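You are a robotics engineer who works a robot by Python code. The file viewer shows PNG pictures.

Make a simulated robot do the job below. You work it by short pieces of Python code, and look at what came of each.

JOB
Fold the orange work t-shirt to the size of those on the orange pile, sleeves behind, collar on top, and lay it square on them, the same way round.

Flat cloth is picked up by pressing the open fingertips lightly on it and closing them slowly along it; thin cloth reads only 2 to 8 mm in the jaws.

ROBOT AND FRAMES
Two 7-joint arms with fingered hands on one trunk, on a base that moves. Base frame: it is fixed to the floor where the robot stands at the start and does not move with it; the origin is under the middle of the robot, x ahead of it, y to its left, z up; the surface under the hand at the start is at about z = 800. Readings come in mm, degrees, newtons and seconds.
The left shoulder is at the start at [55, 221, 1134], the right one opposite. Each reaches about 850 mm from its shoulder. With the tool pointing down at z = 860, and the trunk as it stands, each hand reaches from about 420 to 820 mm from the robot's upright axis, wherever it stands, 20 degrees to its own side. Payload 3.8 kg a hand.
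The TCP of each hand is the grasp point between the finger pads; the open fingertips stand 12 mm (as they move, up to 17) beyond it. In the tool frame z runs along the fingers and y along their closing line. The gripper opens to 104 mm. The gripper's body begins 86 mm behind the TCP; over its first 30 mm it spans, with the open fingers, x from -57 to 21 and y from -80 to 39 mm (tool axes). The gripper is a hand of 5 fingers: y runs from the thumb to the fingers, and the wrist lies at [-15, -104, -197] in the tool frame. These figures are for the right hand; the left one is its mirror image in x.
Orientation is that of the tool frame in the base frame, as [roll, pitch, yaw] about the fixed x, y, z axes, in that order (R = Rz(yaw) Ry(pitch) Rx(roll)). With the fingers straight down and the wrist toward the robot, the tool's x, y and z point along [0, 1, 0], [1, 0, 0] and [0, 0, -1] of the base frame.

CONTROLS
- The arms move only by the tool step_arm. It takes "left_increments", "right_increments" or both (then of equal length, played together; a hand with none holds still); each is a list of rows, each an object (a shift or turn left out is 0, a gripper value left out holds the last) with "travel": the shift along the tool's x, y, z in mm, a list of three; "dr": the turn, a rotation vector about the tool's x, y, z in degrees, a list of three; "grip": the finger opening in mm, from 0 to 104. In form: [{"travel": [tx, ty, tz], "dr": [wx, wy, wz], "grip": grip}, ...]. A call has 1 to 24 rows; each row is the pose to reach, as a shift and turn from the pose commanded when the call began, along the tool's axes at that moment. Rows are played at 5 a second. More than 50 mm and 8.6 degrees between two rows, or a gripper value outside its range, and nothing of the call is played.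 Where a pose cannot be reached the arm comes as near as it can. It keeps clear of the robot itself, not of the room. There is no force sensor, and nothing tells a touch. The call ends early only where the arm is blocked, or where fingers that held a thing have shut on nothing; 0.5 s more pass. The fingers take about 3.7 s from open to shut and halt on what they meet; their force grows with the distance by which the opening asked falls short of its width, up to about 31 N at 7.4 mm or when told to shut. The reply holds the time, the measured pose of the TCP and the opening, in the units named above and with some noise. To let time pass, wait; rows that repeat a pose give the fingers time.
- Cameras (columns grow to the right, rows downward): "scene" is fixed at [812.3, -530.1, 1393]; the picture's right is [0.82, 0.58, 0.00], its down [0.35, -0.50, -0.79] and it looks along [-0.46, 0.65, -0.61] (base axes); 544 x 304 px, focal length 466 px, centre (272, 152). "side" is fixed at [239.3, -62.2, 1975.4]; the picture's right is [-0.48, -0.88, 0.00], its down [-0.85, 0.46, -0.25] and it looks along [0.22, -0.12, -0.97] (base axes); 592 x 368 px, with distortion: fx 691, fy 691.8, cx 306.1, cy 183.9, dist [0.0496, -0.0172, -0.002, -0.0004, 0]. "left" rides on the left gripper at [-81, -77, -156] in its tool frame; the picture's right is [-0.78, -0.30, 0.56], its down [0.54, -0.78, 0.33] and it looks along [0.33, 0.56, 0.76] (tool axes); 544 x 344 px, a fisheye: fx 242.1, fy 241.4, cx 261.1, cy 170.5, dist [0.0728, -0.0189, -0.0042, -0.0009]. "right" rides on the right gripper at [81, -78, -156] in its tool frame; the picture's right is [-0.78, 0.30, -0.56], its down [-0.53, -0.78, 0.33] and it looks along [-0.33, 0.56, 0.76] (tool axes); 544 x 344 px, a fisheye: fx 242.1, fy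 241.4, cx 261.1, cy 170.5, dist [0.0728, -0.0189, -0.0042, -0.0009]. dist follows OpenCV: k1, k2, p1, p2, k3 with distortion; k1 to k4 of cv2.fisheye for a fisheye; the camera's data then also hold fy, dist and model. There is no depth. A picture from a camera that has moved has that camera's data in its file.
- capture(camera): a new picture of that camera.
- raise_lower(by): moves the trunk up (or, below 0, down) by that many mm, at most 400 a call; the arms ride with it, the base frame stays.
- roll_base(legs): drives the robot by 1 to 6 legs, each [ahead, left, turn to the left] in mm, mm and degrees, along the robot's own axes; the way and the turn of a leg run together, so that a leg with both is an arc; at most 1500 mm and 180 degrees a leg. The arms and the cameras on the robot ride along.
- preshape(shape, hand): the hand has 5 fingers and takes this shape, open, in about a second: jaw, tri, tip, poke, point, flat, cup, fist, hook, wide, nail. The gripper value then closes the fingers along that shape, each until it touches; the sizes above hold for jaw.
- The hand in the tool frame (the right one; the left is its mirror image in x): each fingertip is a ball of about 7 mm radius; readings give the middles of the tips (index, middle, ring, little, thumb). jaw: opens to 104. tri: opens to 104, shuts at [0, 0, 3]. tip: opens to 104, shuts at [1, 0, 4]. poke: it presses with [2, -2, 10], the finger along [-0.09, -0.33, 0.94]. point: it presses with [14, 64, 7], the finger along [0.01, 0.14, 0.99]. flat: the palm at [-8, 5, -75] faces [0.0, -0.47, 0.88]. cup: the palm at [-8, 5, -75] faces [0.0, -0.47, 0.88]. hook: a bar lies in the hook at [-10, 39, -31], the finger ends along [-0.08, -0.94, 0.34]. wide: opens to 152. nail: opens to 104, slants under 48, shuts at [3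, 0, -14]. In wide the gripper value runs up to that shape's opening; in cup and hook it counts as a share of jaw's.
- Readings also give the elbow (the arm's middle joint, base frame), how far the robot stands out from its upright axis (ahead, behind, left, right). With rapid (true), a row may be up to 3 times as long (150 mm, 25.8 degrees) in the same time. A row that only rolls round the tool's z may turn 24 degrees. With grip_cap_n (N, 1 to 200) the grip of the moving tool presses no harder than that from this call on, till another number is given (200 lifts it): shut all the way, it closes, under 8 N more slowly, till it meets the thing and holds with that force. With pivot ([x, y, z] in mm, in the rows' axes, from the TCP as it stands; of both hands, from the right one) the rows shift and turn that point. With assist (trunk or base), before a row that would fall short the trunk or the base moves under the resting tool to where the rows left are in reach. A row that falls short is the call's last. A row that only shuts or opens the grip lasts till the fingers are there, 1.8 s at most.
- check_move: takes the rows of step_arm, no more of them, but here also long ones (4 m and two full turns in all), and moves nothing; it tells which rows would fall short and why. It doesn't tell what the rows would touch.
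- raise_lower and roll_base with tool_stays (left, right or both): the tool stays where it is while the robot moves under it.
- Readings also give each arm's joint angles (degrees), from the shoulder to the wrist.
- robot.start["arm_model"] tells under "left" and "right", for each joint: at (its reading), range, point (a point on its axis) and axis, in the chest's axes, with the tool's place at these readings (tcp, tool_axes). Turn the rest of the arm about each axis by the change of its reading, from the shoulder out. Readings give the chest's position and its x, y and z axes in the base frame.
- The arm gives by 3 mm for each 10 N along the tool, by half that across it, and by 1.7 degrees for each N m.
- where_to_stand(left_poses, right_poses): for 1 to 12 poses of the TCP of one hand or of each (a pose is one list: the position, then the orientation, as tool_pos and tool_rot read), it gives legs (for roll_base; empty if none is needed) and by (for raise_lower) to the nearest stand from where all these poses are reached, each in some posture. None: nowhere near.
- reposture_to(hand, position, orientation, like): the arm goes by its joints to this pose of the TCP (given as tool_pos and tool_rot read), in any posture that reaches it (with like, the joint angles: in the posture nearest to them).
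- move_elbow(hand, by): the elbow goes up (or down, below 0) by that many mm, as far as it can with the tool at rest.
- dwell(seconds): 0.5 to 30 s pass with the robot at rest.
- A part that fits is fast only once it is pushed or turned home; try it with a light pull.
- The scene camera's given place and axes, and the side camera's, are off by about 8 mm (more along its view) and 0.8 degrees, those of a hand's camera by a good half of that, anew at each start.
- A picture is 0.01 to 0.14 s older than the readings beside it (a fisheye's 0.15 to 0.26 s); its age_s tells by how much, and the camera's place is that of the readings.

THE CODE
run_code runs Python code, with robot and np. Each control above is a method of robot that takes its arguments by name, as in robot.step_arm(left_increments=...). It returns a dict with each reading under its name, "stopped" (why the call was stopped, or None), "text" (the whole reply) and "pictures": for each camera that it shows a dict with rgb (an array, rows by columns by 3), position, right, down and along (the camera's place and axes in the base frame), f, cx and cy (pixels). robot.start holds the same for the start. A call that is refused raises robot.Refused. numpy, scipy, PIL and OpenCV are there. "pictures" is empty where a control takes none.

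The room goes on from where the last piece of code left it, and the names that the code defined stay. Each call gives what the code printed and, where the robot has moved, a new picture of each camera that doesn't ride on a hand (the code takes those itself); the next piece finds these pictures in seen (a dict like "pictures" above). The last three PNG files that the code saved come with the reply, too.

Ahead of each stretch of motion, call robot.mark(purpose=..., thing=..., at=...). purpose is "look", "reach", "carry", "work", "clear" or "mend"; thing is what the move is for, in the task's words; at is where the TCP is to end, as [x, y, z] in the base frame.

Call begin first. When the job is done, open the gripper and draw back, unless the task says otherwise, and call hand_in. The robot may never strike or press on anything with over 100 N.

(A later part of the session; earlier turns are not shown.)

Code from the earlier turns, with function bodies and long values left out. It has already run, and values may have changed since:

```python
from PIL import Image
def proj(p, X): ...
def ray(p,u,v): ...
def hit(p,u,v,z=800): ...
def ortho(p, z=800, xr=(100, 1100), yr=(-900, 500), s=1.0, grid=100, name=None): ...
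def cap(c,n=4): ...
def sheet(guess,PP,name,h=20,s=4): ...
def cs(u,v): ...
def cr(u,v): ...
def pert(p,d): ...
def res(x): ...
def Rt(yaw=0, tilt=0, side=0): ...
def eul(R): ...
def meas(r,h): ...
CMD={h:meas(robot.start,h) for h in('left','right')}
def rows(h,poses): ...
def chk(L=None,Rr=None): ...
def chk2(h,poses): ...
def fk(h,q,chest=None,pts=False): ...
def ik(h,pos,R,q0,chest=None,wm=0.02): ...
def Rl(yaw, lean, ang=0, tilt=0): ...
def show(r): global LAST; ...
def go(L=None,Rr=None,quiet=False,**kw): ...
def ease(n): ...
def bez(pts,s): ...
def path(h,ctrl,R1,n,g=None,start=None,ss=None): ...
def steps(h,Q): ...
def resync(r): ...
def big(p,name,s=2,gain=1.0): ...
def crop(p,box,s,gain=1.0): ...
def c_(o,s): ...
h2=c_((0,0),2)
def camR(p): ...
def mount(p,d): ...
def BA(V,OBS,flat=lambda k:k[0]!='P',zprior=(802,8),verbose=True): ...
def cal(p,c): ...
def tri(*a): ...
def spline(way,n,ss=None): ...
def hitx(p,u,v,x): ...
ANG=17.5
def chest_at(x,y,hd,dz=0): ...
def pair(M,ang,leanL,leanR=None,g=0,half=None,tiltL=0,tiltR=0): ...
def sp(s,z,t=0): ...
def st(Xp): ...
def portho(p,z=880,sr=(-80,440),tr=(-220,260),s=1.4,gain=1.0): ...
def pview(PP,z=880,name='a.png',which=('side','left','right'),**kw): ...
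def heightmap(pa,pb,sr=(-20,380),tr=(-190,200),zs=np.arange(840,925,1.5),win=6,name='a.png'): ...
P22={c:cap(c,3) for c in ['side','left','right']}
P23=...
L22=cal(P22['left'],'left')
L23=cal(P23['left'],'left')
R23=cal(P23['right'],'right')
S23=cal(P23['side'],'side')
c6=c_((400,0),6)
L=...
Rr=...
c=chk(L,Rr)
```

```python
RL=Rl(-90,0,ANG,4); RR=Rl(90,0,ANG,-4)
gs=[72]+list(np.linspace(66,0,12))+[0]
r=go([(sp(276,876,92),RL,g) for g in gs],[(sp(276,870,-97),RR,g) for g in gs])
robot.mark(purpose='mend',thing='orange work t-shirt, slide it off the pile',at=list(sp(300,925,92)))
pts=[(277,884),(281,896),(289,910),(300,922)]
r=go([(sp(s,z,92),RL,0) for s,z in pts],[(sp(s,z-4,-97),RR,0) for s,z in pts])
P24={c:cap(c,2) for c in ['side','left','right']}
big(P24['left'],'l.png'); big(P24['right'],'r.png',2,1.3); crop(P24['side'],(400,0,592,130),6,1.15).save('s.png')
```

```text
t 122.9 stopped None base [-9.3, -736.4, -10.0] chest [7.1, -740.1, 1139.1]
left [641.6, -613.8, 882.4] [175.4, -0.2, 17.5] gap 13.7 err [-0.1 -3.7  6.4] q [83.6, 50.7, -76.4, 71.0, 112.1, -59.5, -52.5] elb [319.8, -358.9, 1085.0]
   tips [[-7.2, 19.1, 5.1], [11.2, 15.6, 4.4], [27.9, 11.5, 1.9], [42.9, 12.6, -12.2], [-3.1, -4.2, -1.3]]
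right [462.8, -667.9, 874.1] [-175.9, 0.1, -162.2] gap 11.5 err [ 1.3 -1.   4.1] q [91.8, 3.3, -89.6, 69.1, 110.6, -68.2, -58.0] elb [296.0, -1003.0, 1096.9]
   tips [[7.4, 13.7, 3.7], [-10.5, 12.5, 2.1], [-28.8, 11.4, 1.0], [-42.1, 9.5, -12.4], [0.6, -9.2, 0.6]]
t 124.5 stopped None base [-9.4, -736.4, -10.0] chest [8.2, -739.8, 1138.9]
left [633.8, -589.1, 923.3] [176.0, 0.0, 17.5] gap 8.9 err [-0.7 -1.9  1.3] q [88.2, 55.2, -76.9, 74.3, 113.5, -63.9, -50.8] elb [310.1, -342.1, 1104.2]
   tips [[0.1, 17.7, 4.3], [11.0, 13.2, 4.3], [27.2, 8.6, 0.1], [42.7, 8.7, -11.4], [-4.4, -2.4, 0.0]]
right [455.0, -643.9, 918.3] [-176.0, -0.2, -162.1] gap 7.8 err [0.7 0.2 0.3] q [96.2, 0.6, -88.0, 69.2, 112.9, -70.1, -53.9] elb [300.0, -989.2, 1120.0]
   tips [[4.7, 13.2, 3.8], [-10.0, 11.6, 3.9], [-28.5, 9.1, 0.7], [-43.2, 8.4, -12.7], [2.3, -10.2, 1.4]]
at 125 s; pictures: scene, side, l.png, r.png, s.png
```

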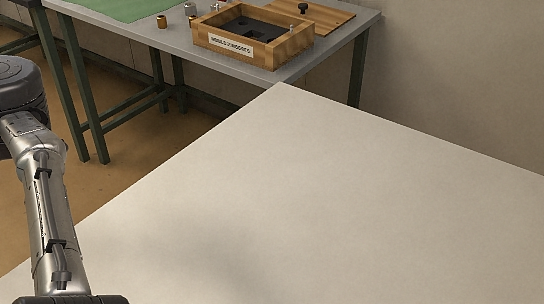

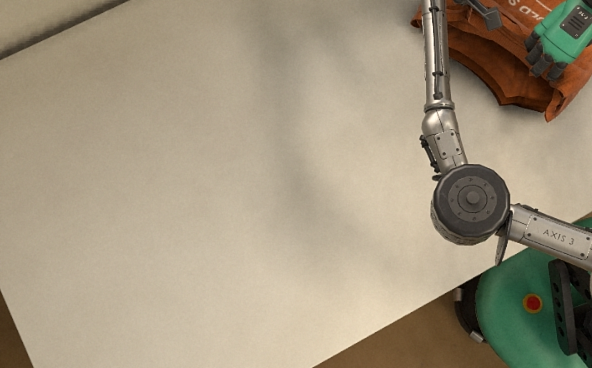

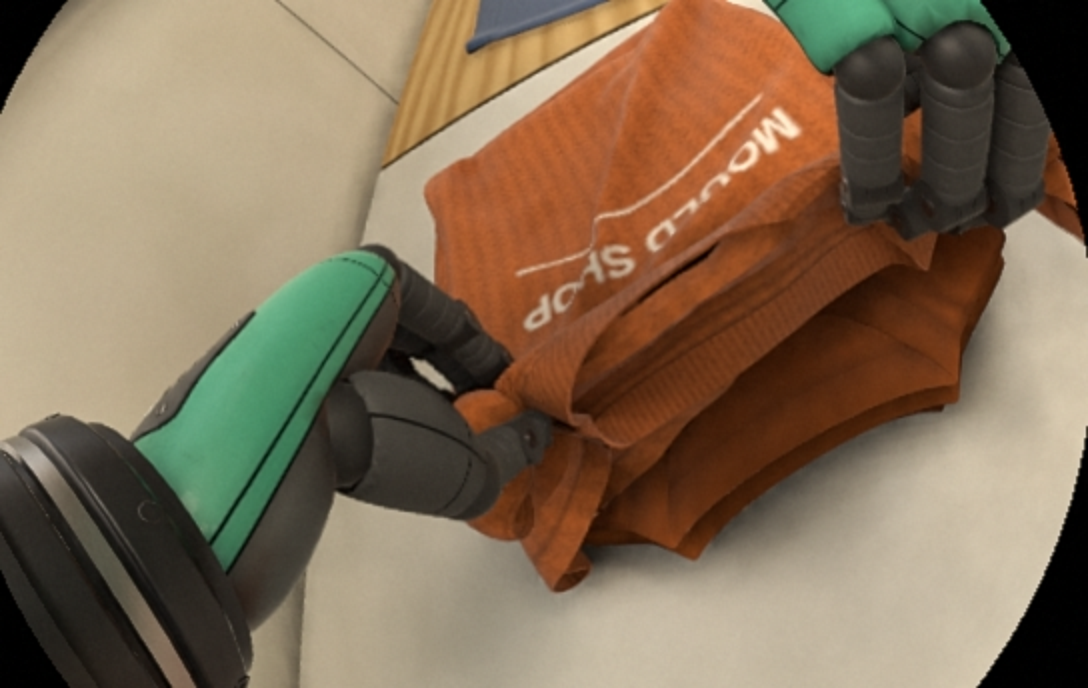

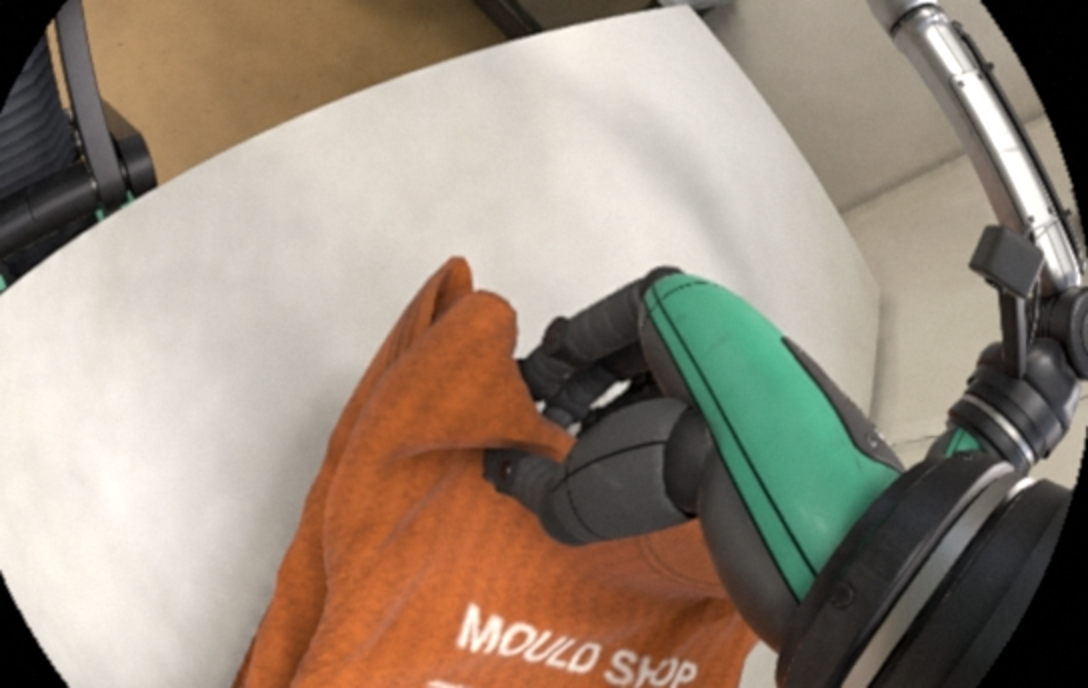

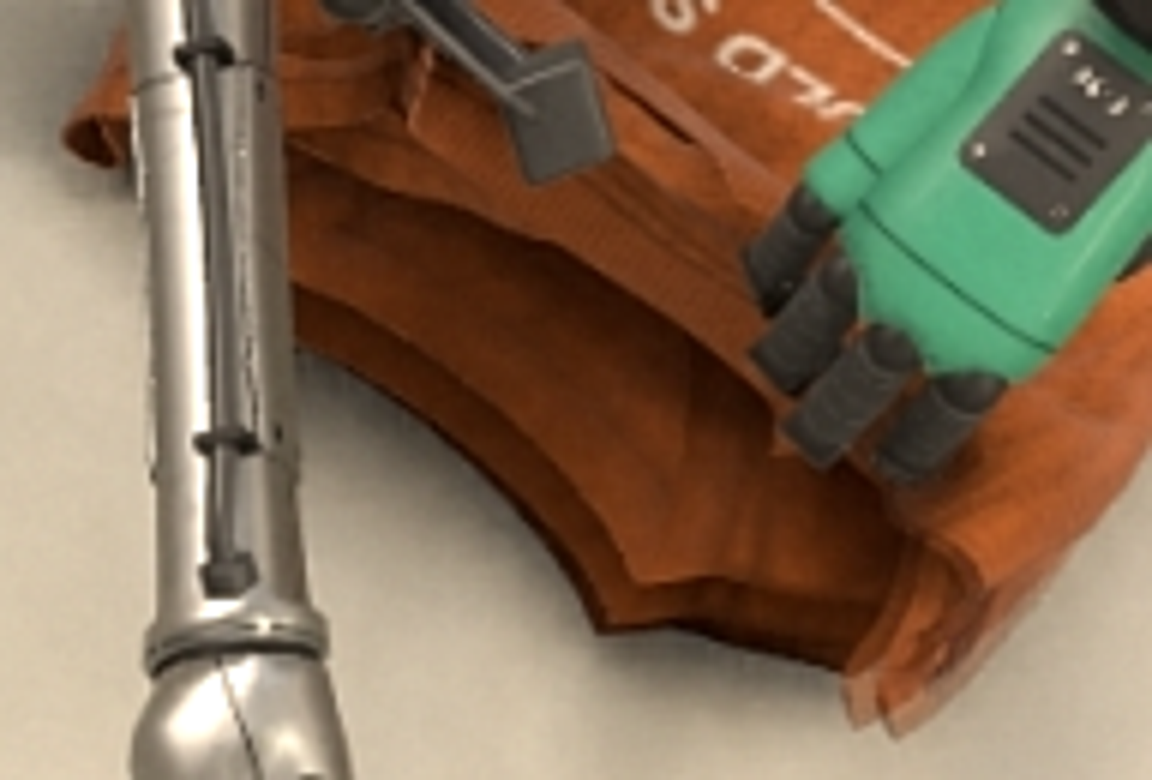

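```python
HALF=94.5
M0=sp(300,922,-2.5)
robot.mark(purpose='mend',thing='orange work t-shirt, slide it off the pile',at=[630,210,850])
W=spline([(*M0,17.5),(537,-570,925,11),(540,-520,922,2),(548,-480,915,-6)],8)
Q=[pair(w[:3],w[3],0,tiltL=4,tiltR=-4) for w in W]; L=[q[0] for q in Q]; Rr=[q[1] for q in Q]
print(steps('left',L),steps('right',Rr)); c=chk(L,Rr)
if 'every row' in c['text']:
    r=go(L,Rr,quiet=True)
    r=robot.roll_base(legs=[[0,0,10],[14,590,0]]); resync(r); show(r)
    P25={c:cap(c,1) for c in ['side','scene']}
    big(P25['side'],'s.png'); big(P25['scene'],'c.png')
```

```text
(np.float64(16.81907324424871), np.float64(4.315237559314432)) (np.float64(30.27665702928472), np.float64(4.315237559314432))
right hand would fall short: row 7, 8 (row 7: joint 2 at its end (1 is at the shoulder); short by 16.0 mm and 2.0 degrees; no clear posture reaches the last pose from here; it does with the base 71.0 mm ahead and 71.0 to the left; it does with the tool turned by [15.0, -2.0, 0.0] degrees about the base axes; with assist the robot looks for a place from which the rows are in reach)
left fingertips at the last pose, as now bent (base frame): [[640.0, -508.0, 913.0], [651.0, -506.0, 913.0], [668.0, -502.0, 916.0], [684.0, -504.0, 928.0], [638.0, -488.0, 916.0]]
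right fingertips at the last pose, as now bent (base frame): [[446.0, -458.0, 906.0], [467.0, -461.0, 907.0], [483.0, -465.0, 910.0], [498.0, -468.0, 923.0], [450.0, -480.0, 910.0]]
at 125 s; pictures: scene, side
```

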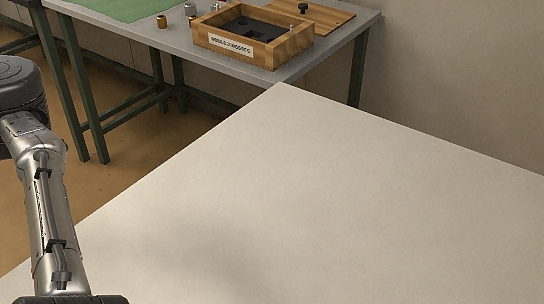

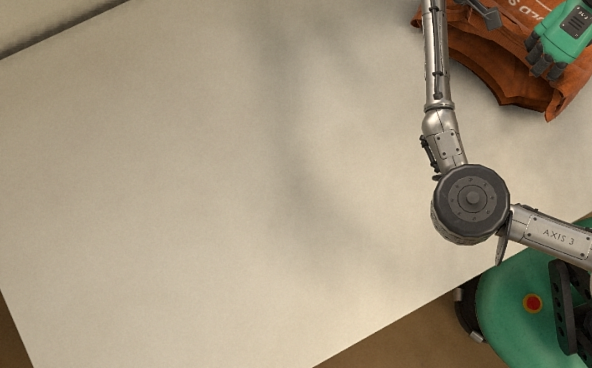

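```python
W=spline([(*M0,17.5,0),(543,-585,925,10,4),(550,-548,922,-2,10)],7)
Q=[pair(w[:3],w[3],w[4],tiltL=4,tiltR=-4) for w in W]; L=[q[0] for q in Q]; Rr=[q[1] for q in Q]
print(steps('left',L),steps('right',Rr)); c=chk(L,Rr)
if 'every row' in c['text']:
    r=go(L,Rr,quiet=True)
    r=robot.roll_base(legs=[[0,0,10],[14,650,0]]); resync(r); show(r)
    P25={c:cap(c,1) for c in ['side','scene']}
    big(P25['side'],'s.png'); big(P25['scene'],'c.png')
```

```text
(np.float64(7.267141543399464), np.float64(4.323561866396244)) (np.float64(19.31520590156339), np.float64(4.323561866396243))
every row is in reach
left fingertips at the last pose, as now bent (base frame): [[644.0, -570.0, 920.0], [655.0, -566.0, 922.0], [670.0, -562.0, 928.0], [684.0, -562.0, 943.0], [640.0, -550.0, 922.0]]
right fingertips at the last pose, as now bent (base frame): [[448.0, -533.0, 911.0], [469.0, -535.0, 916.0], [484.0, -538.0, 922.0], [496.0, -540.0, 938.0], [453.0, -555.0, 917.0]]
t 132.7 stopped None base [8.6, -86.6, -0.2] chest [23.4, -87.4, 1138.2]
left [617.0, 206.8, 923.1] [176.0, -10.1, 8.0] gap 8.9 err [0. 0. 0.] q [86.2, 54.2, -72.4, 66.3, 117.5, -73.1, -79.5] elb [255.0, 353.9, 1098.3]
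   tips [[0.9, 17.6, 5.1], [11.0, 13.2, 4.3], [27.2, 8.6, 0.1], [42.7, 8.7, -11.4], [-4.8, -1.9, 0.1]]
right [430.7, 181.7, 918.8] [-176.0, 10.1, -172.0] gap 3.0 err [0. 0. 0.] q [100.4, -9.8, -93.1, 72.0, 93.2, -53.0, -19.7] elb [345.0, -230.0, 1137.0]
   tips [[7.3, 13.2, 5.6], [-10.6, 11.3, 3.9], [-28.0, 4.2, 1.4], [-43.2, 4.6, -12.1], [2.7, -9.9, 3.2]]
at 133 s; pictures: scene, side, s.png, c.png
```

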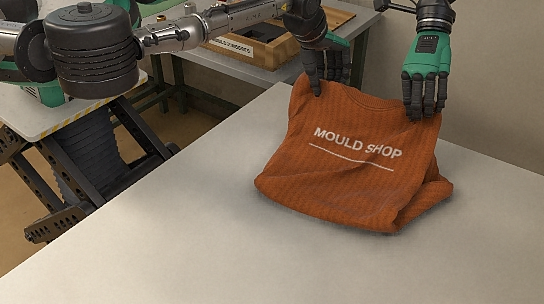

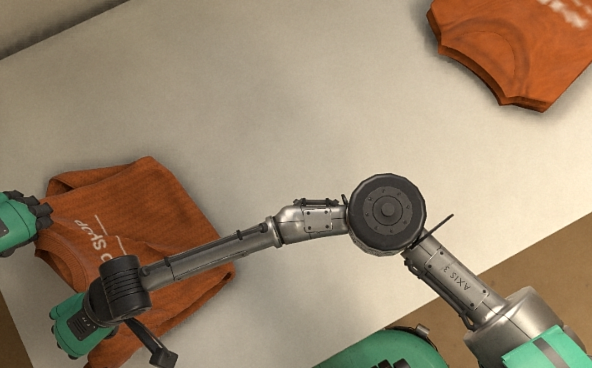

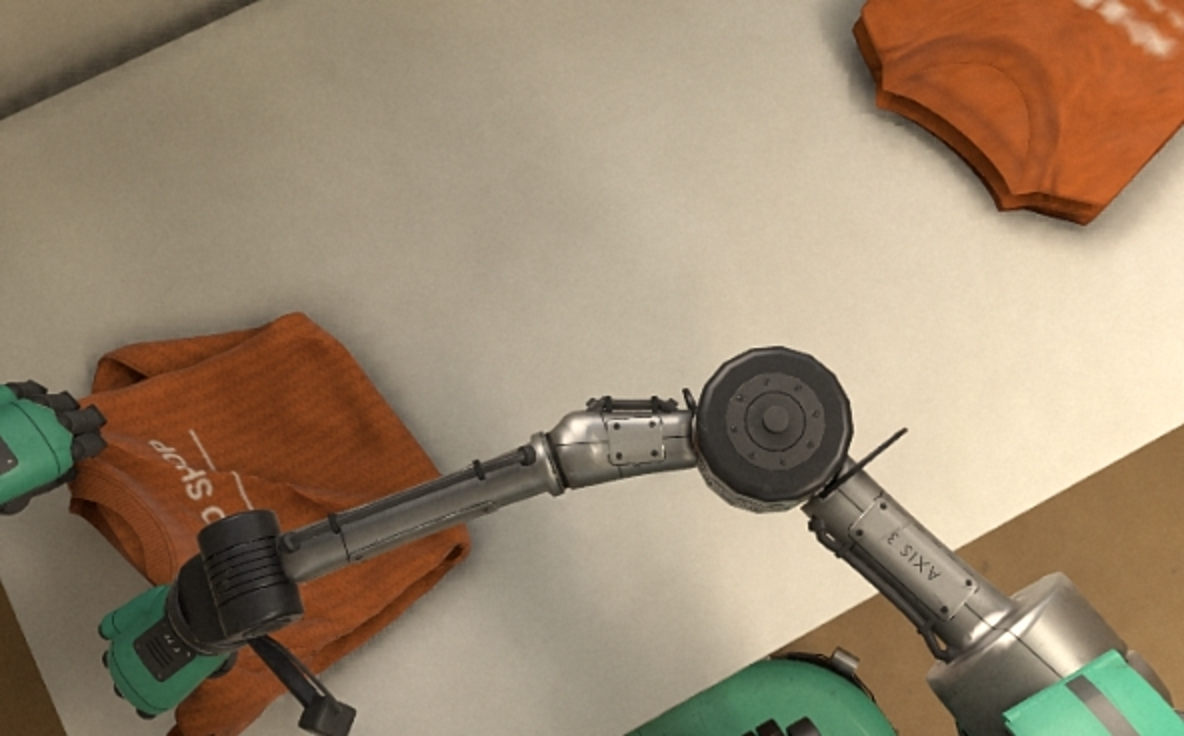

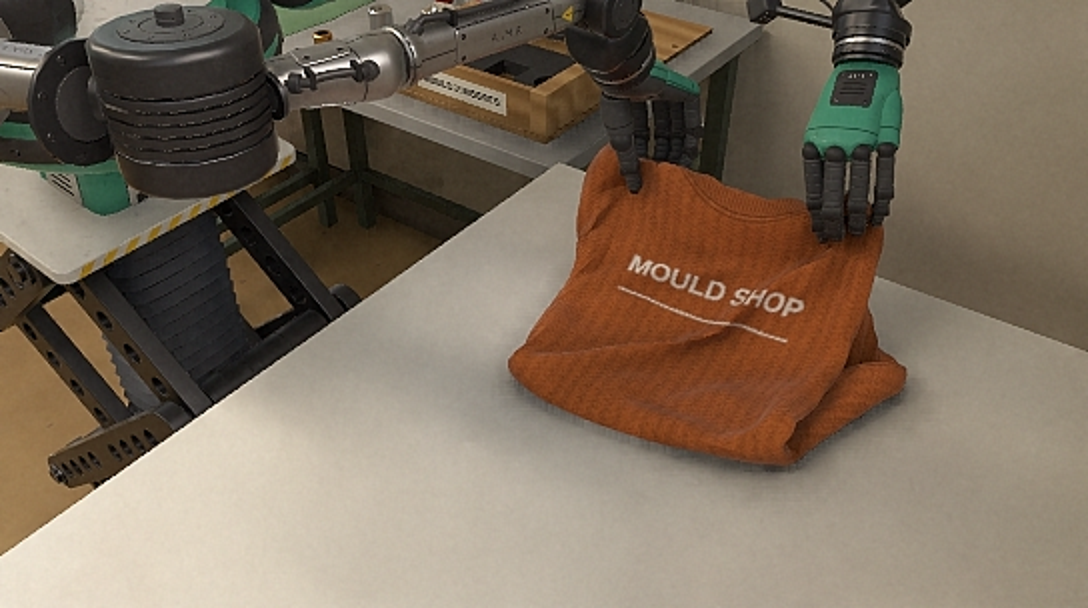

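```python
M0=(CMD['left'][0]+CMD['right'][0])/2+[0,0,1.75]; print(M0)
W=spline([(*M0,7.8,10),(521,215,875,7,10),(518,228,838,6,10)],7)
Q=[pair(w[:3],w[3],w[4],tiltL=4,tiltR=-4) for w in W]
Q+=[pair((518,y,z),6,10,g=g,tiltL=4,tiltR=-4) for y,z,g in((229,838,14),(230,840,22),(231,843,30),(231,850,36),(229,865,40),(222,890,40),(208,915,40))]
L=[q[0] for q in Q]; Rr=[q[1] for q in Q]
c=chk(L,Rr)
if 'every row' in c['text']:
    r=go(L,Rr)
    P26={c:cap(c,3) for c in ['side','scene','left','right']}
    big(P26['left'],'l.png'); big(P26['right'],'r.png',2,1.3); big(P26['scene'],'c.png')
```

```text
[523.85 194.25 922.7 ]
every row is in reach
left fingertips at the last pose, as now bent (base frame): [[615.0, 200.0, 911.0], [625.0, 206.0, 914.0], [639.0, 213.0, 920.0], [653.0, 214.0, 935.0], [607.0, 220.0, 914.0]]
right fingertips at the last pose, as now bent (base frame): [[416.0, 210.0, 904.0], [434.0, 210.0, 908.0], [452.0, 205.0, 915.0], [464.0, 208.0, 930.0], [424.0, 188.0, 909.0]]
t 136.1 stopped None base [8.5, -86.7, -0.2] chest [23.7, -86.2, 1138.1]
left [611.9, 218.9, 914.6] [176.1, -10.2, 6.3] gap 40.3 err [-0.1  1.  -0.4] q [85.2, 54.8, -72.1, 65.2, 118.3, -74.4, -83.1] elb [252.0, 355.9, 1095.0]
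   tips [[-5.8, 26.9, 4.8], [11.7, 26.9, 4.6], [27.4, 27.0, 0.7], [42.7, 30.5, -12.4], [-0.2, -28.0, 2.4]]
right [424.1, 199.2, 910.9] [-175.9, 9.9, -174.0] gap 40.0 err [ 0.1  1.1 -0.6] q [94.7, -13.0, -88.3, 69.5, 84.3, -56.8, -16.5] elb [340.0, -214.0, 1112.1]
   tips [[6.4, 26.5, 3.5], [-10.7, 27.1, 3.3], [-27.4, 27.6, -0.6], [-41.7, 29.3, -12.2], [0.1, -27.6, 3.2]]
at 136 s; pictures: scene, side, l.png, r.png, c.png
```

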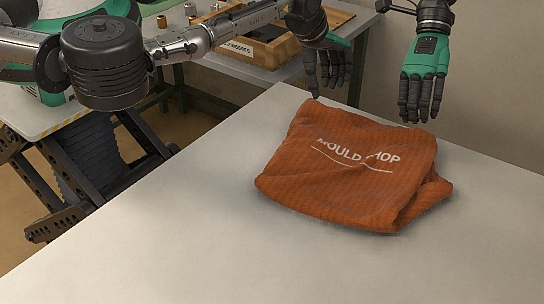

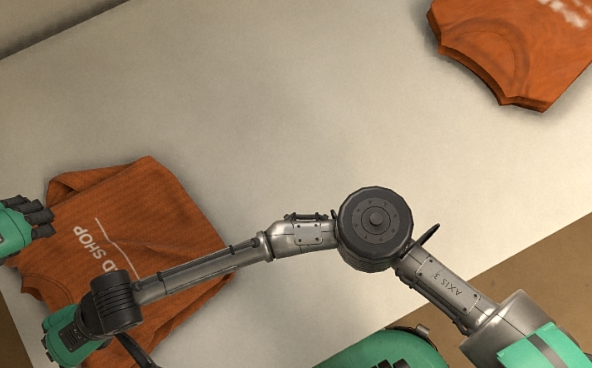

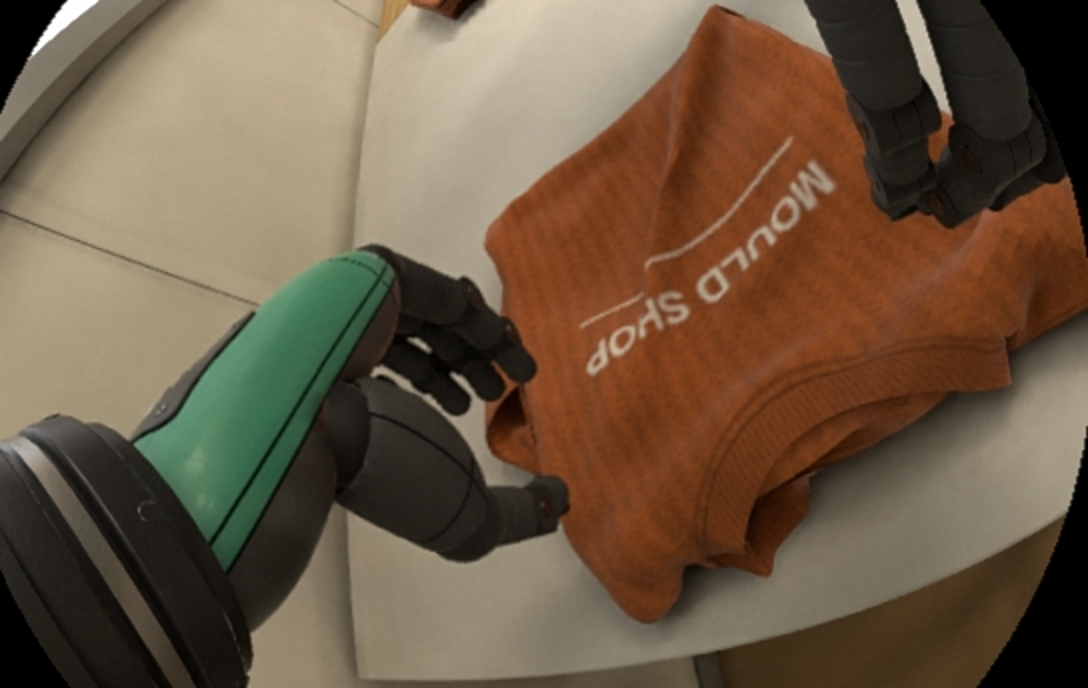

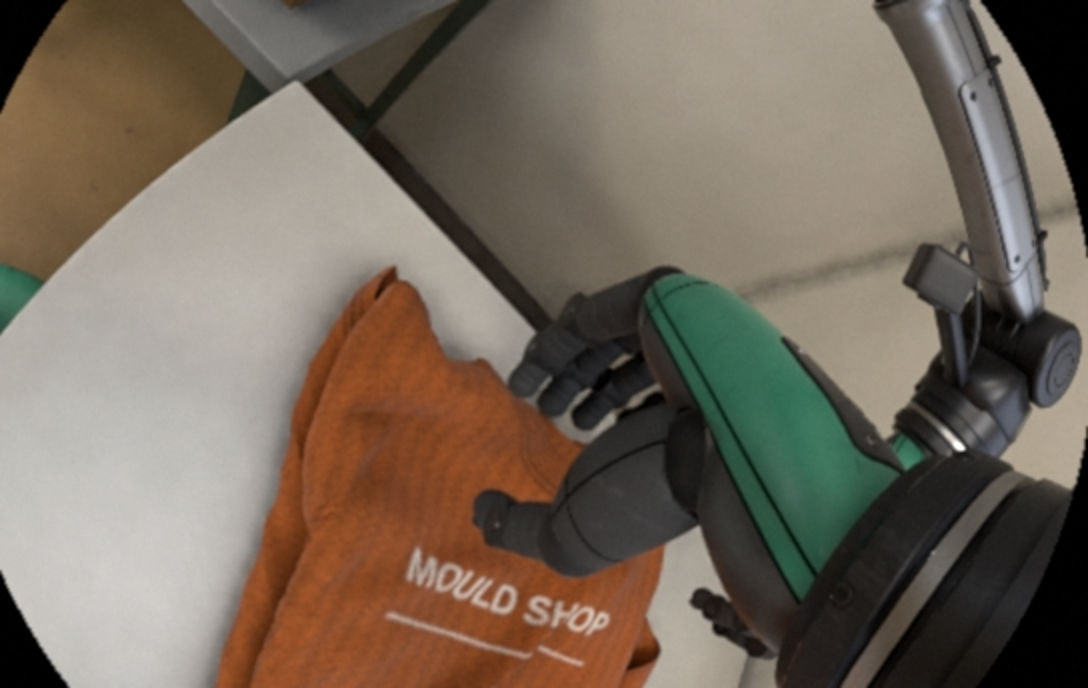

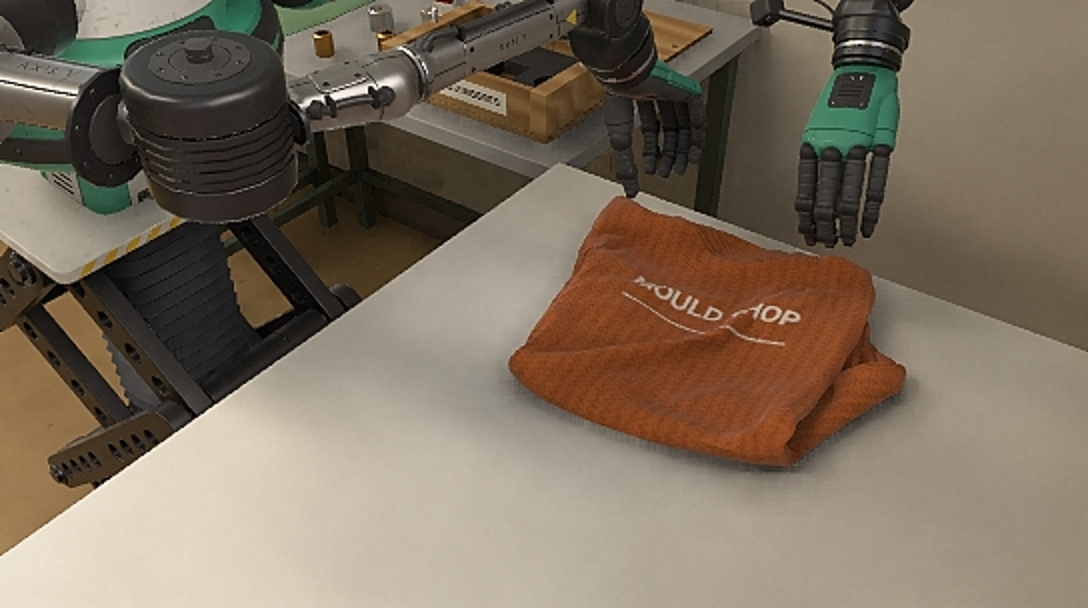

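```python
Lc=cal(P26['left'],'left'); Rc=cal(P26['right'],'right'); Sc=cal(P26['scene'],'scene'); Sd=cal(P26['side'],'side')
for nm,a in dict(M=((Lc,h2(822,178)),(Rc,h2(422,572))),lineN=((Lc,h2(793,137)),(Rc,h2(387,615)),(Sc,h2(622,293))),lineF=((Lc,h2(580,326)),(Rc,h2(583,664)),(Sc,h2(785,344))),collarN=((Lc,h2(1010,386)),(Rc,h2(484,360))),farsh=((Lc,h2(650,622)),(Sc,h2(862,268))),nearsh=((Rc,h2(400,280)),(Sc,h2(618,198)))).items():
    print(nm,tri(*a))
W=Image.new('RGB',(1400,1000))
for i,c in enumerate(['left','right','scene','side']):
    W.paste(ortho(cal(P26[c],c),z=835,xr=(330,730),yr=(-80,340),s=1.25,grid=50),((i%2)*560,(i//2)*500))
W.crop((0,0,1100,1000)).save('a.png')
```

```text
M (array([464.9, 141.9, 829.5]), [array([-1.7, -0.4]), array([-0.6, -1.6])])
lineN (array([459.5, 111.5, 830.3]), [array([ 1.1, -1. ]), array([-0.3,  0.5]), array([0.8, 0.3])])
lineF (array([621.5, 132.8, 829.5]), [array([ 1.6, -0.1]), array([0.1, 1. ]), array([ 0.8, -0.3])])
collarN (array([443.6, 271.6, 815.8]), [array([1.4, 0.4]), array([0.1, 1. ])])
farsh (array([635.1, 302.4, 820.6]), [array([ 1.3, -1.2]), array([ 0.9, -0.3])])
nearsh (array([364.2, 260.1, 832.7]), [array([-1.8,  0.4]), array([ 0.8, -0.5])])
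at 136 s; pictures: a.png
```

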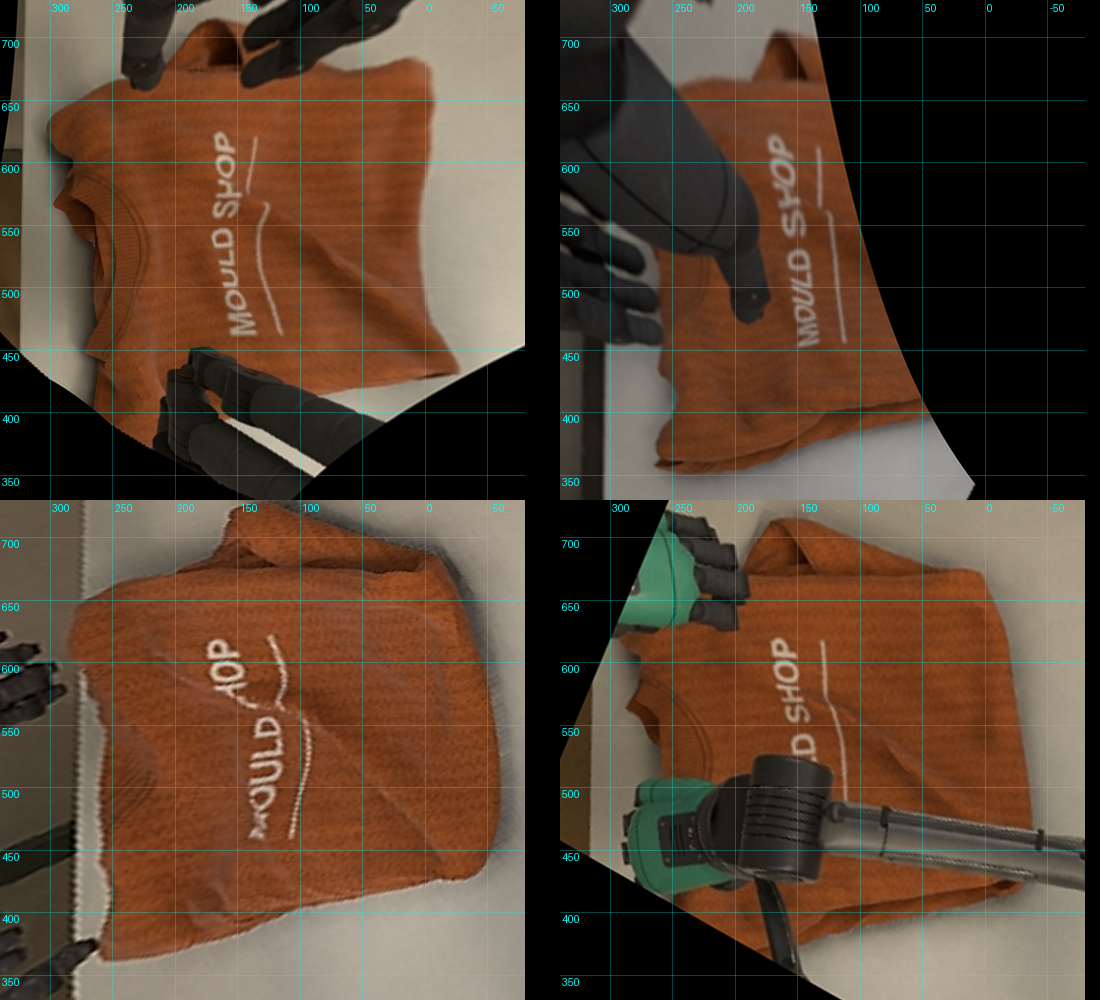

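```python
def hity(p,u,v,y):
    d=ray(p,u,v); return (p['position']+d*(y-p['position'][1])/d[1]).round(0)
for uv in((640,205),(680,216),(720,232),(770,243),(830,256),(860,268)):
    print(uv,[hity(Sc,*h2(*uv),y) for y in(230,250,270)])
print(tri((Lc,h2(695,545)),(Sd,(27,262))))
crop(P26['scene'],(240,80,470,240),5,1.15).save('a.png')
crop(P26['left'],(230,110,544,330),4,1.2).save('b.png')
```

```text
(640, 205) [array([407., 230., 853.]), array([397., 250., 839.]), array([386., 270., 825.])]
(680, 216) [array([456., 230., 856.]), array([446., 250., 842.]), array([437., 270., 828.])]
(720, 232) [array([502., 230., 854.]), array([494., 250., 840.]), array([486., 270., 826.])]
(770, 243) [array([557., 230., 861.]), array([550., 250., 847.]), array([543., 270., 834.])]
(830, 256) [array([617., 230., 870.]), array([612., 250., 856.]), array([607., 270., 843.])]
(860, 268) [array([648., 230., 868.]), array([643., 250., 854.]), array([639., 270., 841.])]
(array([616.8, 270.5, 790.7]), [array([-1. ,  0.7]), array([0.7, 0.5])])
at 136 s; pictures: a.png, b.png
```

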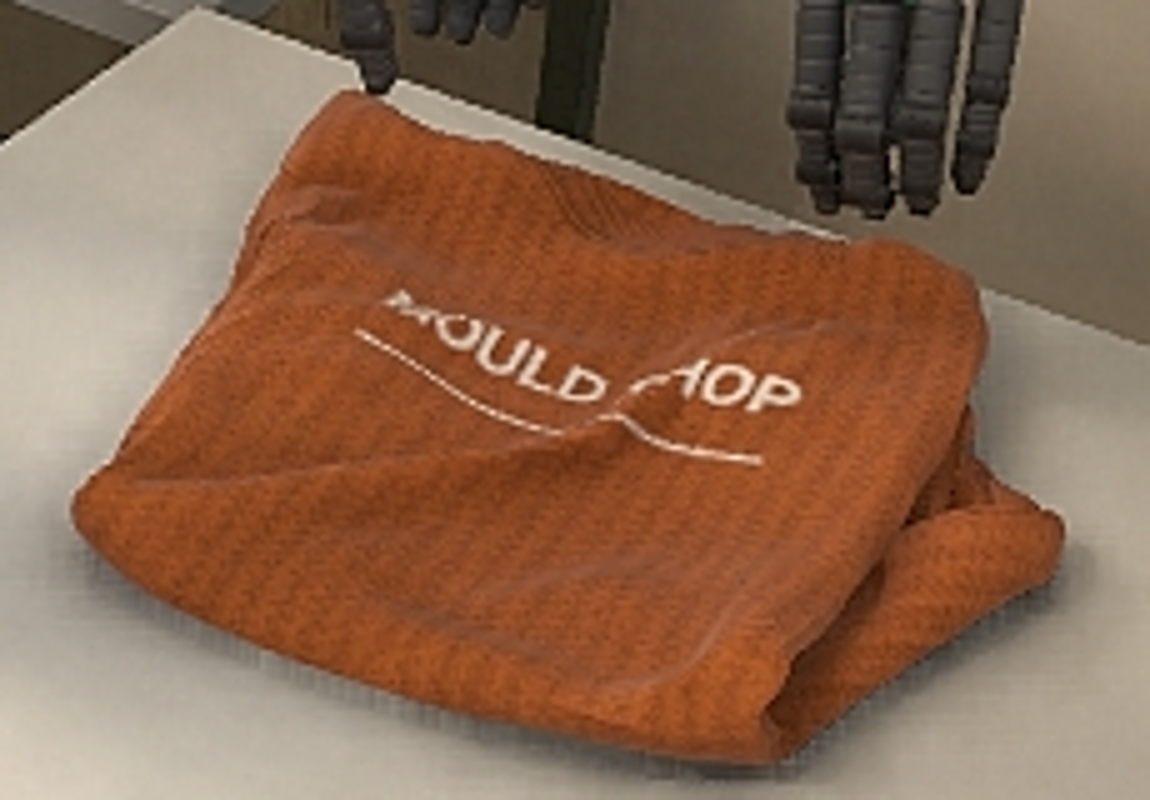

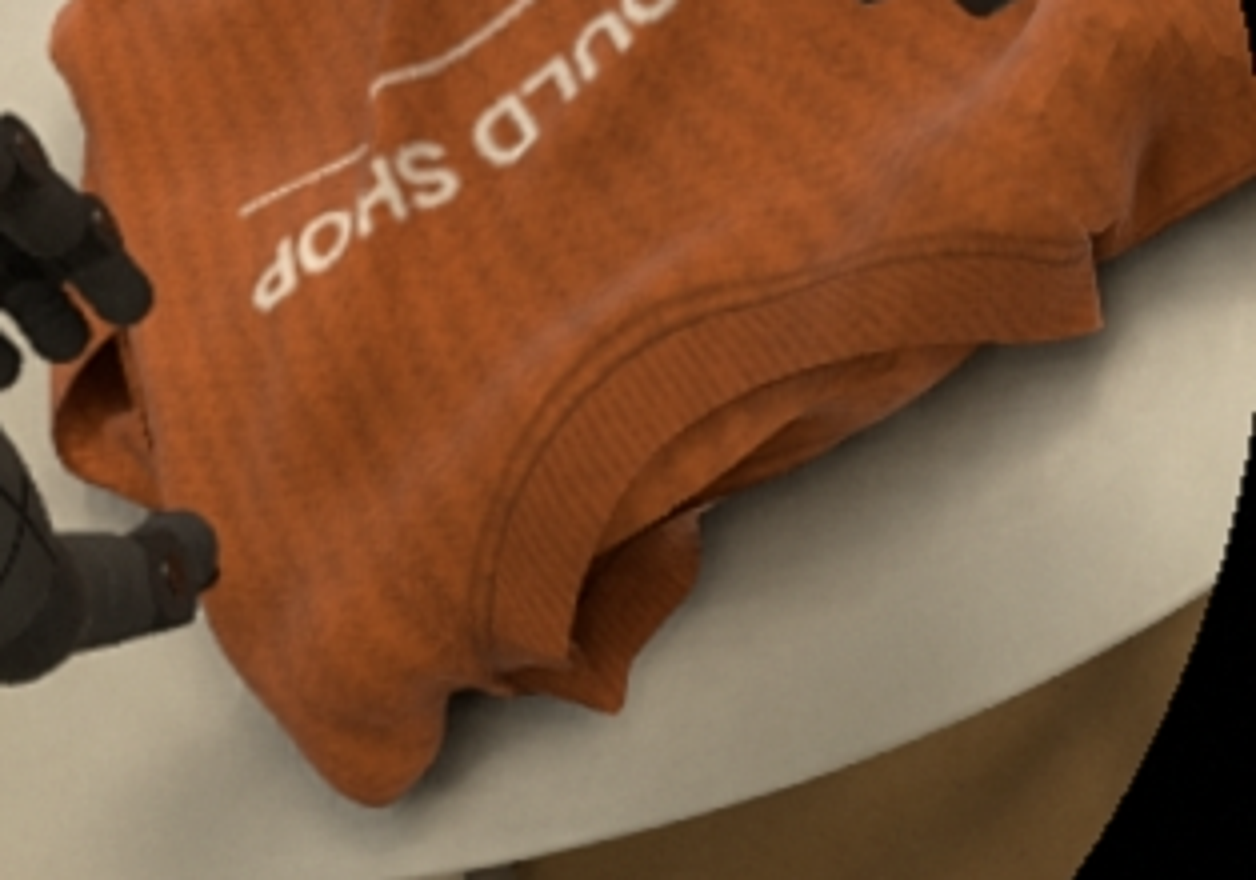

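```python
robot.mark(purpose='mend',thing='orange work t-shirt, shoulders, to open the half fold',at=[624,260,843])
RL=Rl(-90,8,8); RR=Rl(90,8,8)
L=path('left',[(622,255,905),(624,260,843)],RL,6,42)+[((624,260,843),RL,g) for g in list(np.linspace(38,0,11))+[0,0]]
Rr=path('right',[(404,222,900),(400,226,837)],RR,6,42)+[((400,226,837),RR,g) for g in list(np.linspace(38,0,11))+[0,0]]
c=chk(L,Rr)
if 'every row' in c['text']:
    r=go(L,Rr)
    pts=[(-1,852),(-5,870),(-14,892),(-26,912),(-38,926)]
    r=go([((624-dy*0.14,260+dy,z),RL,0) for dy,z in pts],[((400-dy*0.14,226+dy,z-6),RR,0) for dy,z in pts])
    P27={c:cap(c,2) for c in ['side','scene','left','right']}
    big(P27['left'],'l.png'); big(P27['right'],'r.png',2,1.3); big(P27['scene'],'c.png')
```

```text
every row is in reach
left fingertips at the last pose, as now bent (base frame): [[623.0, 233.0, 838.0], [639.0, 235.0, 840.0], [655.0, 236.0, 846.0], [669.0, 236.0, 861.0], [621.0, 288.0, 840.0]]
right fingertips at the last pose, as now bent (base frame): [[391.0, 252.0, 832.0], [408.0, 255.0, 834.0], [423.0, 258.0, 841.0], [436.0, 260.0, 855.0], [405.0, 199.0, 834.0]]
t 142.9 stopped None base [8.5, -86.7, -0.2] chest [23.5, -86.6, 1138.0]
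left [624.0, 260.3, 843.6] [179.8, -8.1, 8.0] gap 2.6 err [0.  0.3 0.6] q [80.8, 48.7, -72.2, 50.2, 115.4, -74.9, -91.1] elb [270.0, 334.0, 1073.9]
   tips [[-6.2, 11.5, 4.4], [11.2, 7.2, 2.9], [28.1, 3.7, -0.2], [43.0, 5.6, -11.8], [-1.2, 3.0, -0.9]]
right [400.0, 226.3, 836.9] [179.8, 8.1, -172.1] gap 4.8 err [ 0.   0.3 -0.1] q [85.5, -16.2, -92.9, 65.1, 82.2, -47.7, -20.5] elb [327.0, -199.0, 1066.9]
   tips [[9.7, 10.6, 3.9], [-11.7, 11.4, 4.1], [-28.3, 6.0, 0.5], [-42.7, 7.4, -12.2], [2.5, -4.7, 0.8]]
t 144.6 stopped None base [8.5, -86.8, -0.2] chest [23.4, -86.8, 1138.2]
left [628.5, 221.8, 926.0] [179.9, -8.1, 8.0] gap 1.1 err [-0.8 -0.2  0. ] q [88.9, 49.7, -72.9, 58.4, 113.8, -78.0, -79.6] elb [273.1, 338.2, 1104.0]
   tips [[-7.2, 11.1, 4.7], [12.4, 6.7, 2.6], [27.4, 1.9, -0.2], [42.8, 3.8, -12.2], [0.0, 2.4, -2.5]]
right [405.6, 188.3, 920.2] [-180.0, 7.9, -172.1] gap 4.1 err [0.3 0.3 0.2] q [93.5, -7.7, -86.8, 77.1, 86.1, -54.9, -16.8] elb [346.9, -240.1, 1106.2]
   tips [[7.5, 11.0, 4.0], [-11.7, 11.4, 4.1], [-28.5, 4.9, -0.6], [-43.0, 5.9, -12.5], [2.2, -4.6, 1.1]]
at 147 s; pictures: scene, side, l.png, r.png, c.png
```

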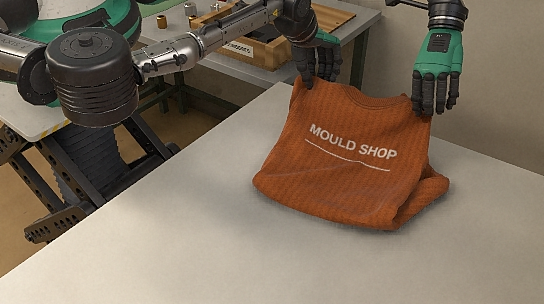

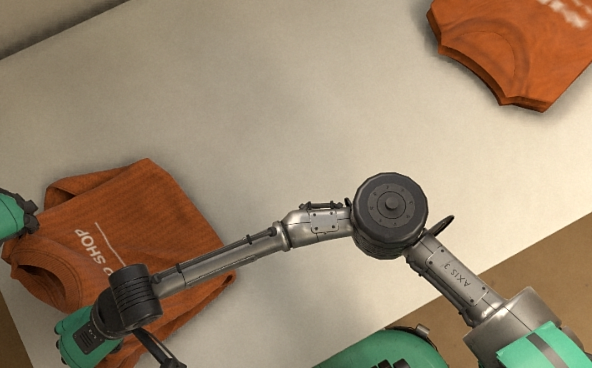

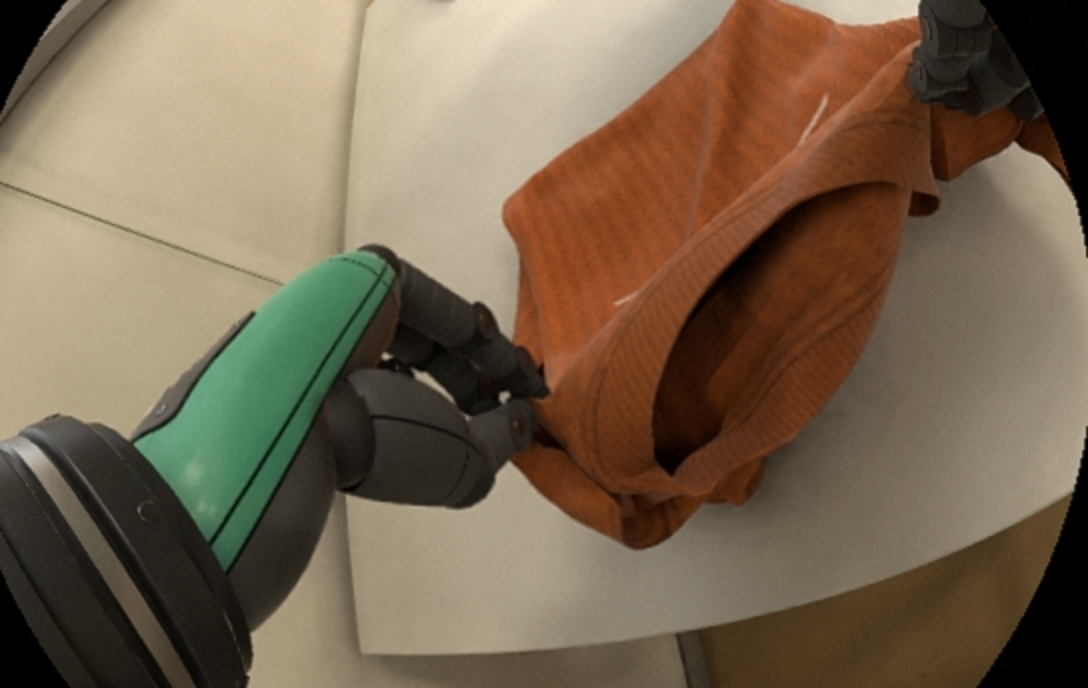

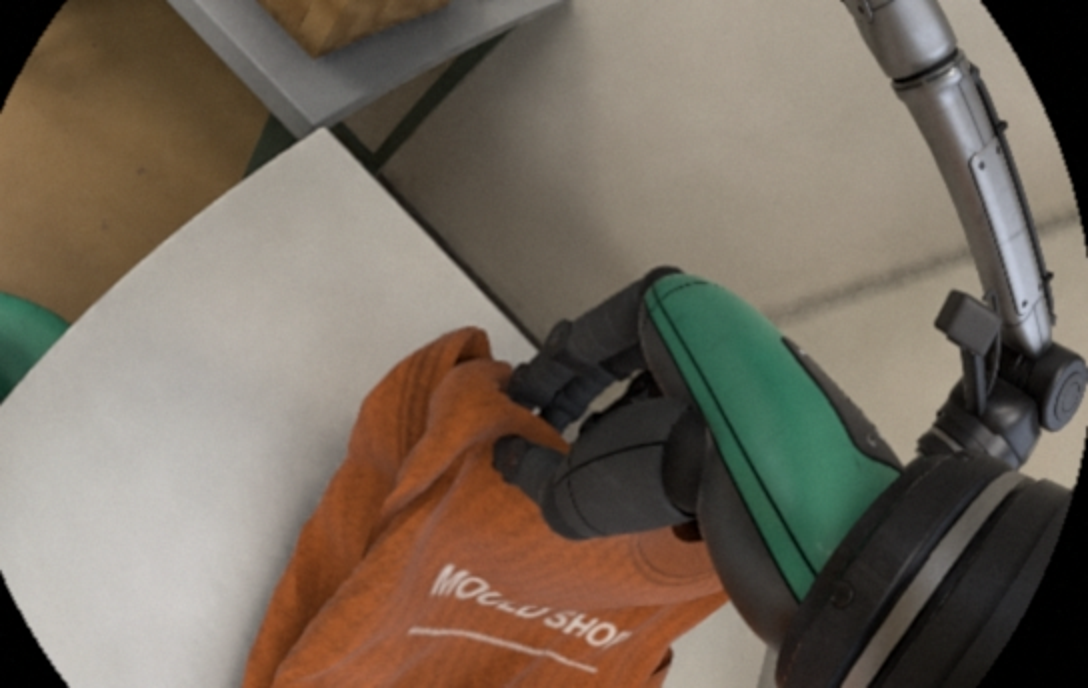

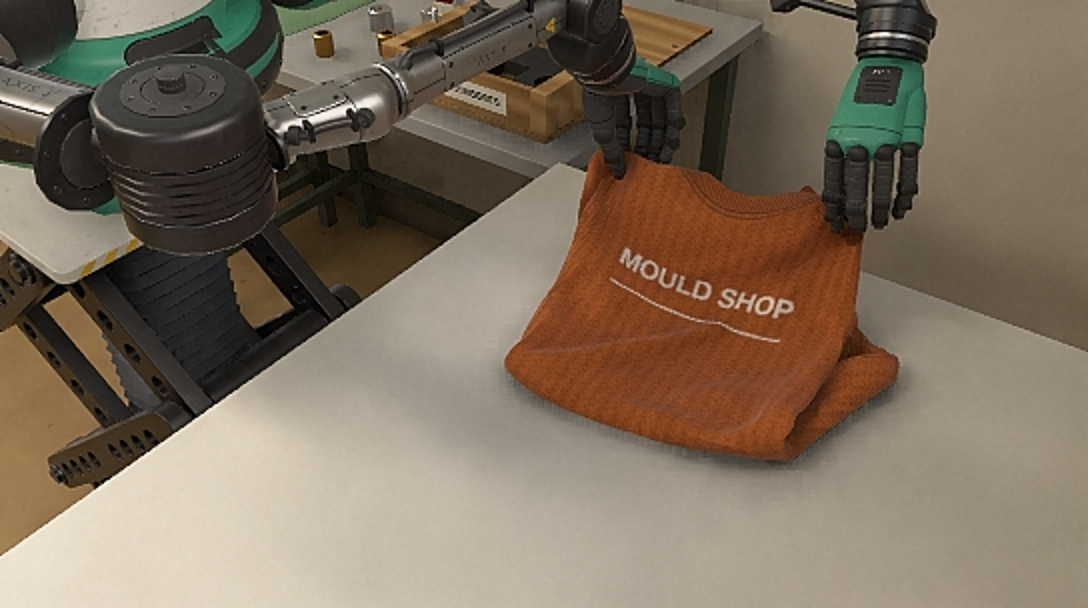

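```python
robot.mark(purpose='mend',thing='orange work t-shirt, open the half fold',at=[623,-380,835])
M0=(CMD['left'][0]+CMD['right'][0])/2+[0,0,1.75]; HALF=np.linalg.norm((CMD['left'][0]-CMD['right'][0])[:2])/2; print(M0,HALF)
W=spline([(*M0,8.4,8),(520,125,1020,7,14),(522,40,1090,6,20),(522,-10,1105,5,22)],11)
Q=[pair(w[:3],w[3],w[4]) for w in W]; L=[q[0] for q in Q]; Rr=[q[1] for q in Q]
c=chk(L,Rr)
if 'every row' in c['text']:
    r=go(L,Rr,quiet=True)
    r=robot.roll_base(legs=[[-4,-125,0]]); resync(r); show(r)
    M0=(CMD['left'][0]+CMD['right'][0])/2+[0,0,1.75]
    W=spline([(*M0,5,22),(516,-235,1020,4,25),(512,-325,910,3,27),(510,-385,838,3,28)],13)
    Q=[pair(w[:3],w[3],w[4]) for w in W]; L=[q[0] for q in Q]; Rr=[q[1] for q in Q]
    c=chk(L,Rr)
    if 'every row' in c['text']:
        r=go(L,Rr)
    P28={c:cap(c,2) for c in ['side','scene']}
    big(P28['scene'],'c.png'); ortho(cal(P28['side'],'side'),z=815,xr=(200,850),yr=(-650,350),s=1.4,grid=50,name='o.png')
```

```text
[517.32 205.   924.75] 113.28283188550685
every row is in reach
left fingertips at the last pose, as now bent (base frame): [[631.0, -11.0, 1097.0], [648.0, -6.0, 1106.0], [661.0, 1.0, 1115.0], [671.0, -1.0, 1132.0], [635.0, -4.0, 1107.0]]
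right fingertips at the last pose, as now bent (base frame): [[403.0, -9.0, 1095.0], [420.0, -7.0, 1102.0], [435.0, -12.0, 1112.0], [444.0, -10.0, 1129.0], [408.0, -24.0, 1100.0]]
t 152.2 stopped None base [0.7, -207.1, 0.0] chest [19.0, -209.8, 1137.7]
left [630.0, -123.7, 1104.7] [179.9, -21.8, 4.9] gap 1.1 err [0. 0. 0.] q [106.1, 34.6, -72.9, 74.5, 102.8, -71.4, -51.2] elb [312.0, 153.0, 1172.1]
   tips [[-8.4, 10.7, 5.1], [12.4, 6.7, 2.6], [27.4, 1.9, -0.2], [42.8, 3.8, -12.2], [-0.1, 3.8, -1.7]]
right [404.6, -142.6, 1101.6] [180.0, 21.7, -174.9] gap 3.7 err [0. 0. 0.] q [108.6, 31.6, -71.4, 115.6, 94.5, -67.4, -13.8] elb [314.8, -561.9, 1183.8]
   tips [[7.5, 11.0, 4.0], [-11.7, 10.5, 4.2], [-28.5, 4.9, -0.6], [-43.0, 5.9, -12.5], [2.2, -4.6, 1.1]]
every row is in reach
left fingertips at the last pose, as now bent (base frame): [[619.0, -391.0, 830.0], [636.0, -386.0, 841.0], [648.0, -380.0, 851.0], [656.0, -382.0, 869.0], [623.0, -383.0, 840.0]]
right fingertips at the last pose, as now bent (base frame): [[392.0, -381.0, 828.0], [408.0, -381.0, 836.0], [422.0, -385.0, 848.0], [429.0, -384.0, 865.0], [396.0, -396.0, 833.0]]
t 155.6 stopped None base [0.7, -206.9, 0.0] chest [19.1, -210.7, 1137.7]
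left [622.5, -379.8, 838.0] [-179.9, -27.8, 2.8] gap 1.1 err [-0.6 -0.7  0. ] q [85.8, 0.3, -89.6, 57.8, 75.0, -38.3, -36.3] elb [343.0, -18.0, 1064.9]
   tips [[-8.4, 10.7, 5.1], [12.4, 6.7, 2.6], [27.4, 1.9, -0.2], [42.8, 3.8, -12.2], [-0.1, 3.8, -1.7]]
right [396.9, -391.1, 834.4] [-179.9, 28.1, -176.9] gap 3.7 err [ 0.  -0.2 -0.1] q [72.9, 86.6, -87.3, 134.4, 87.4, -30.8, -62.7] elb [99.0, -721.0, 1112.0]
   tips [[7.5, 11.0, 4.0], [-11.7, 10.5, 4.2], [-28.5, 4.9, -0.6], [-43.0, 5.9, -12.5], [0.6, -5.0, 1.4]]
at 156 s; pictures: scene, side, c.png, o.png
```

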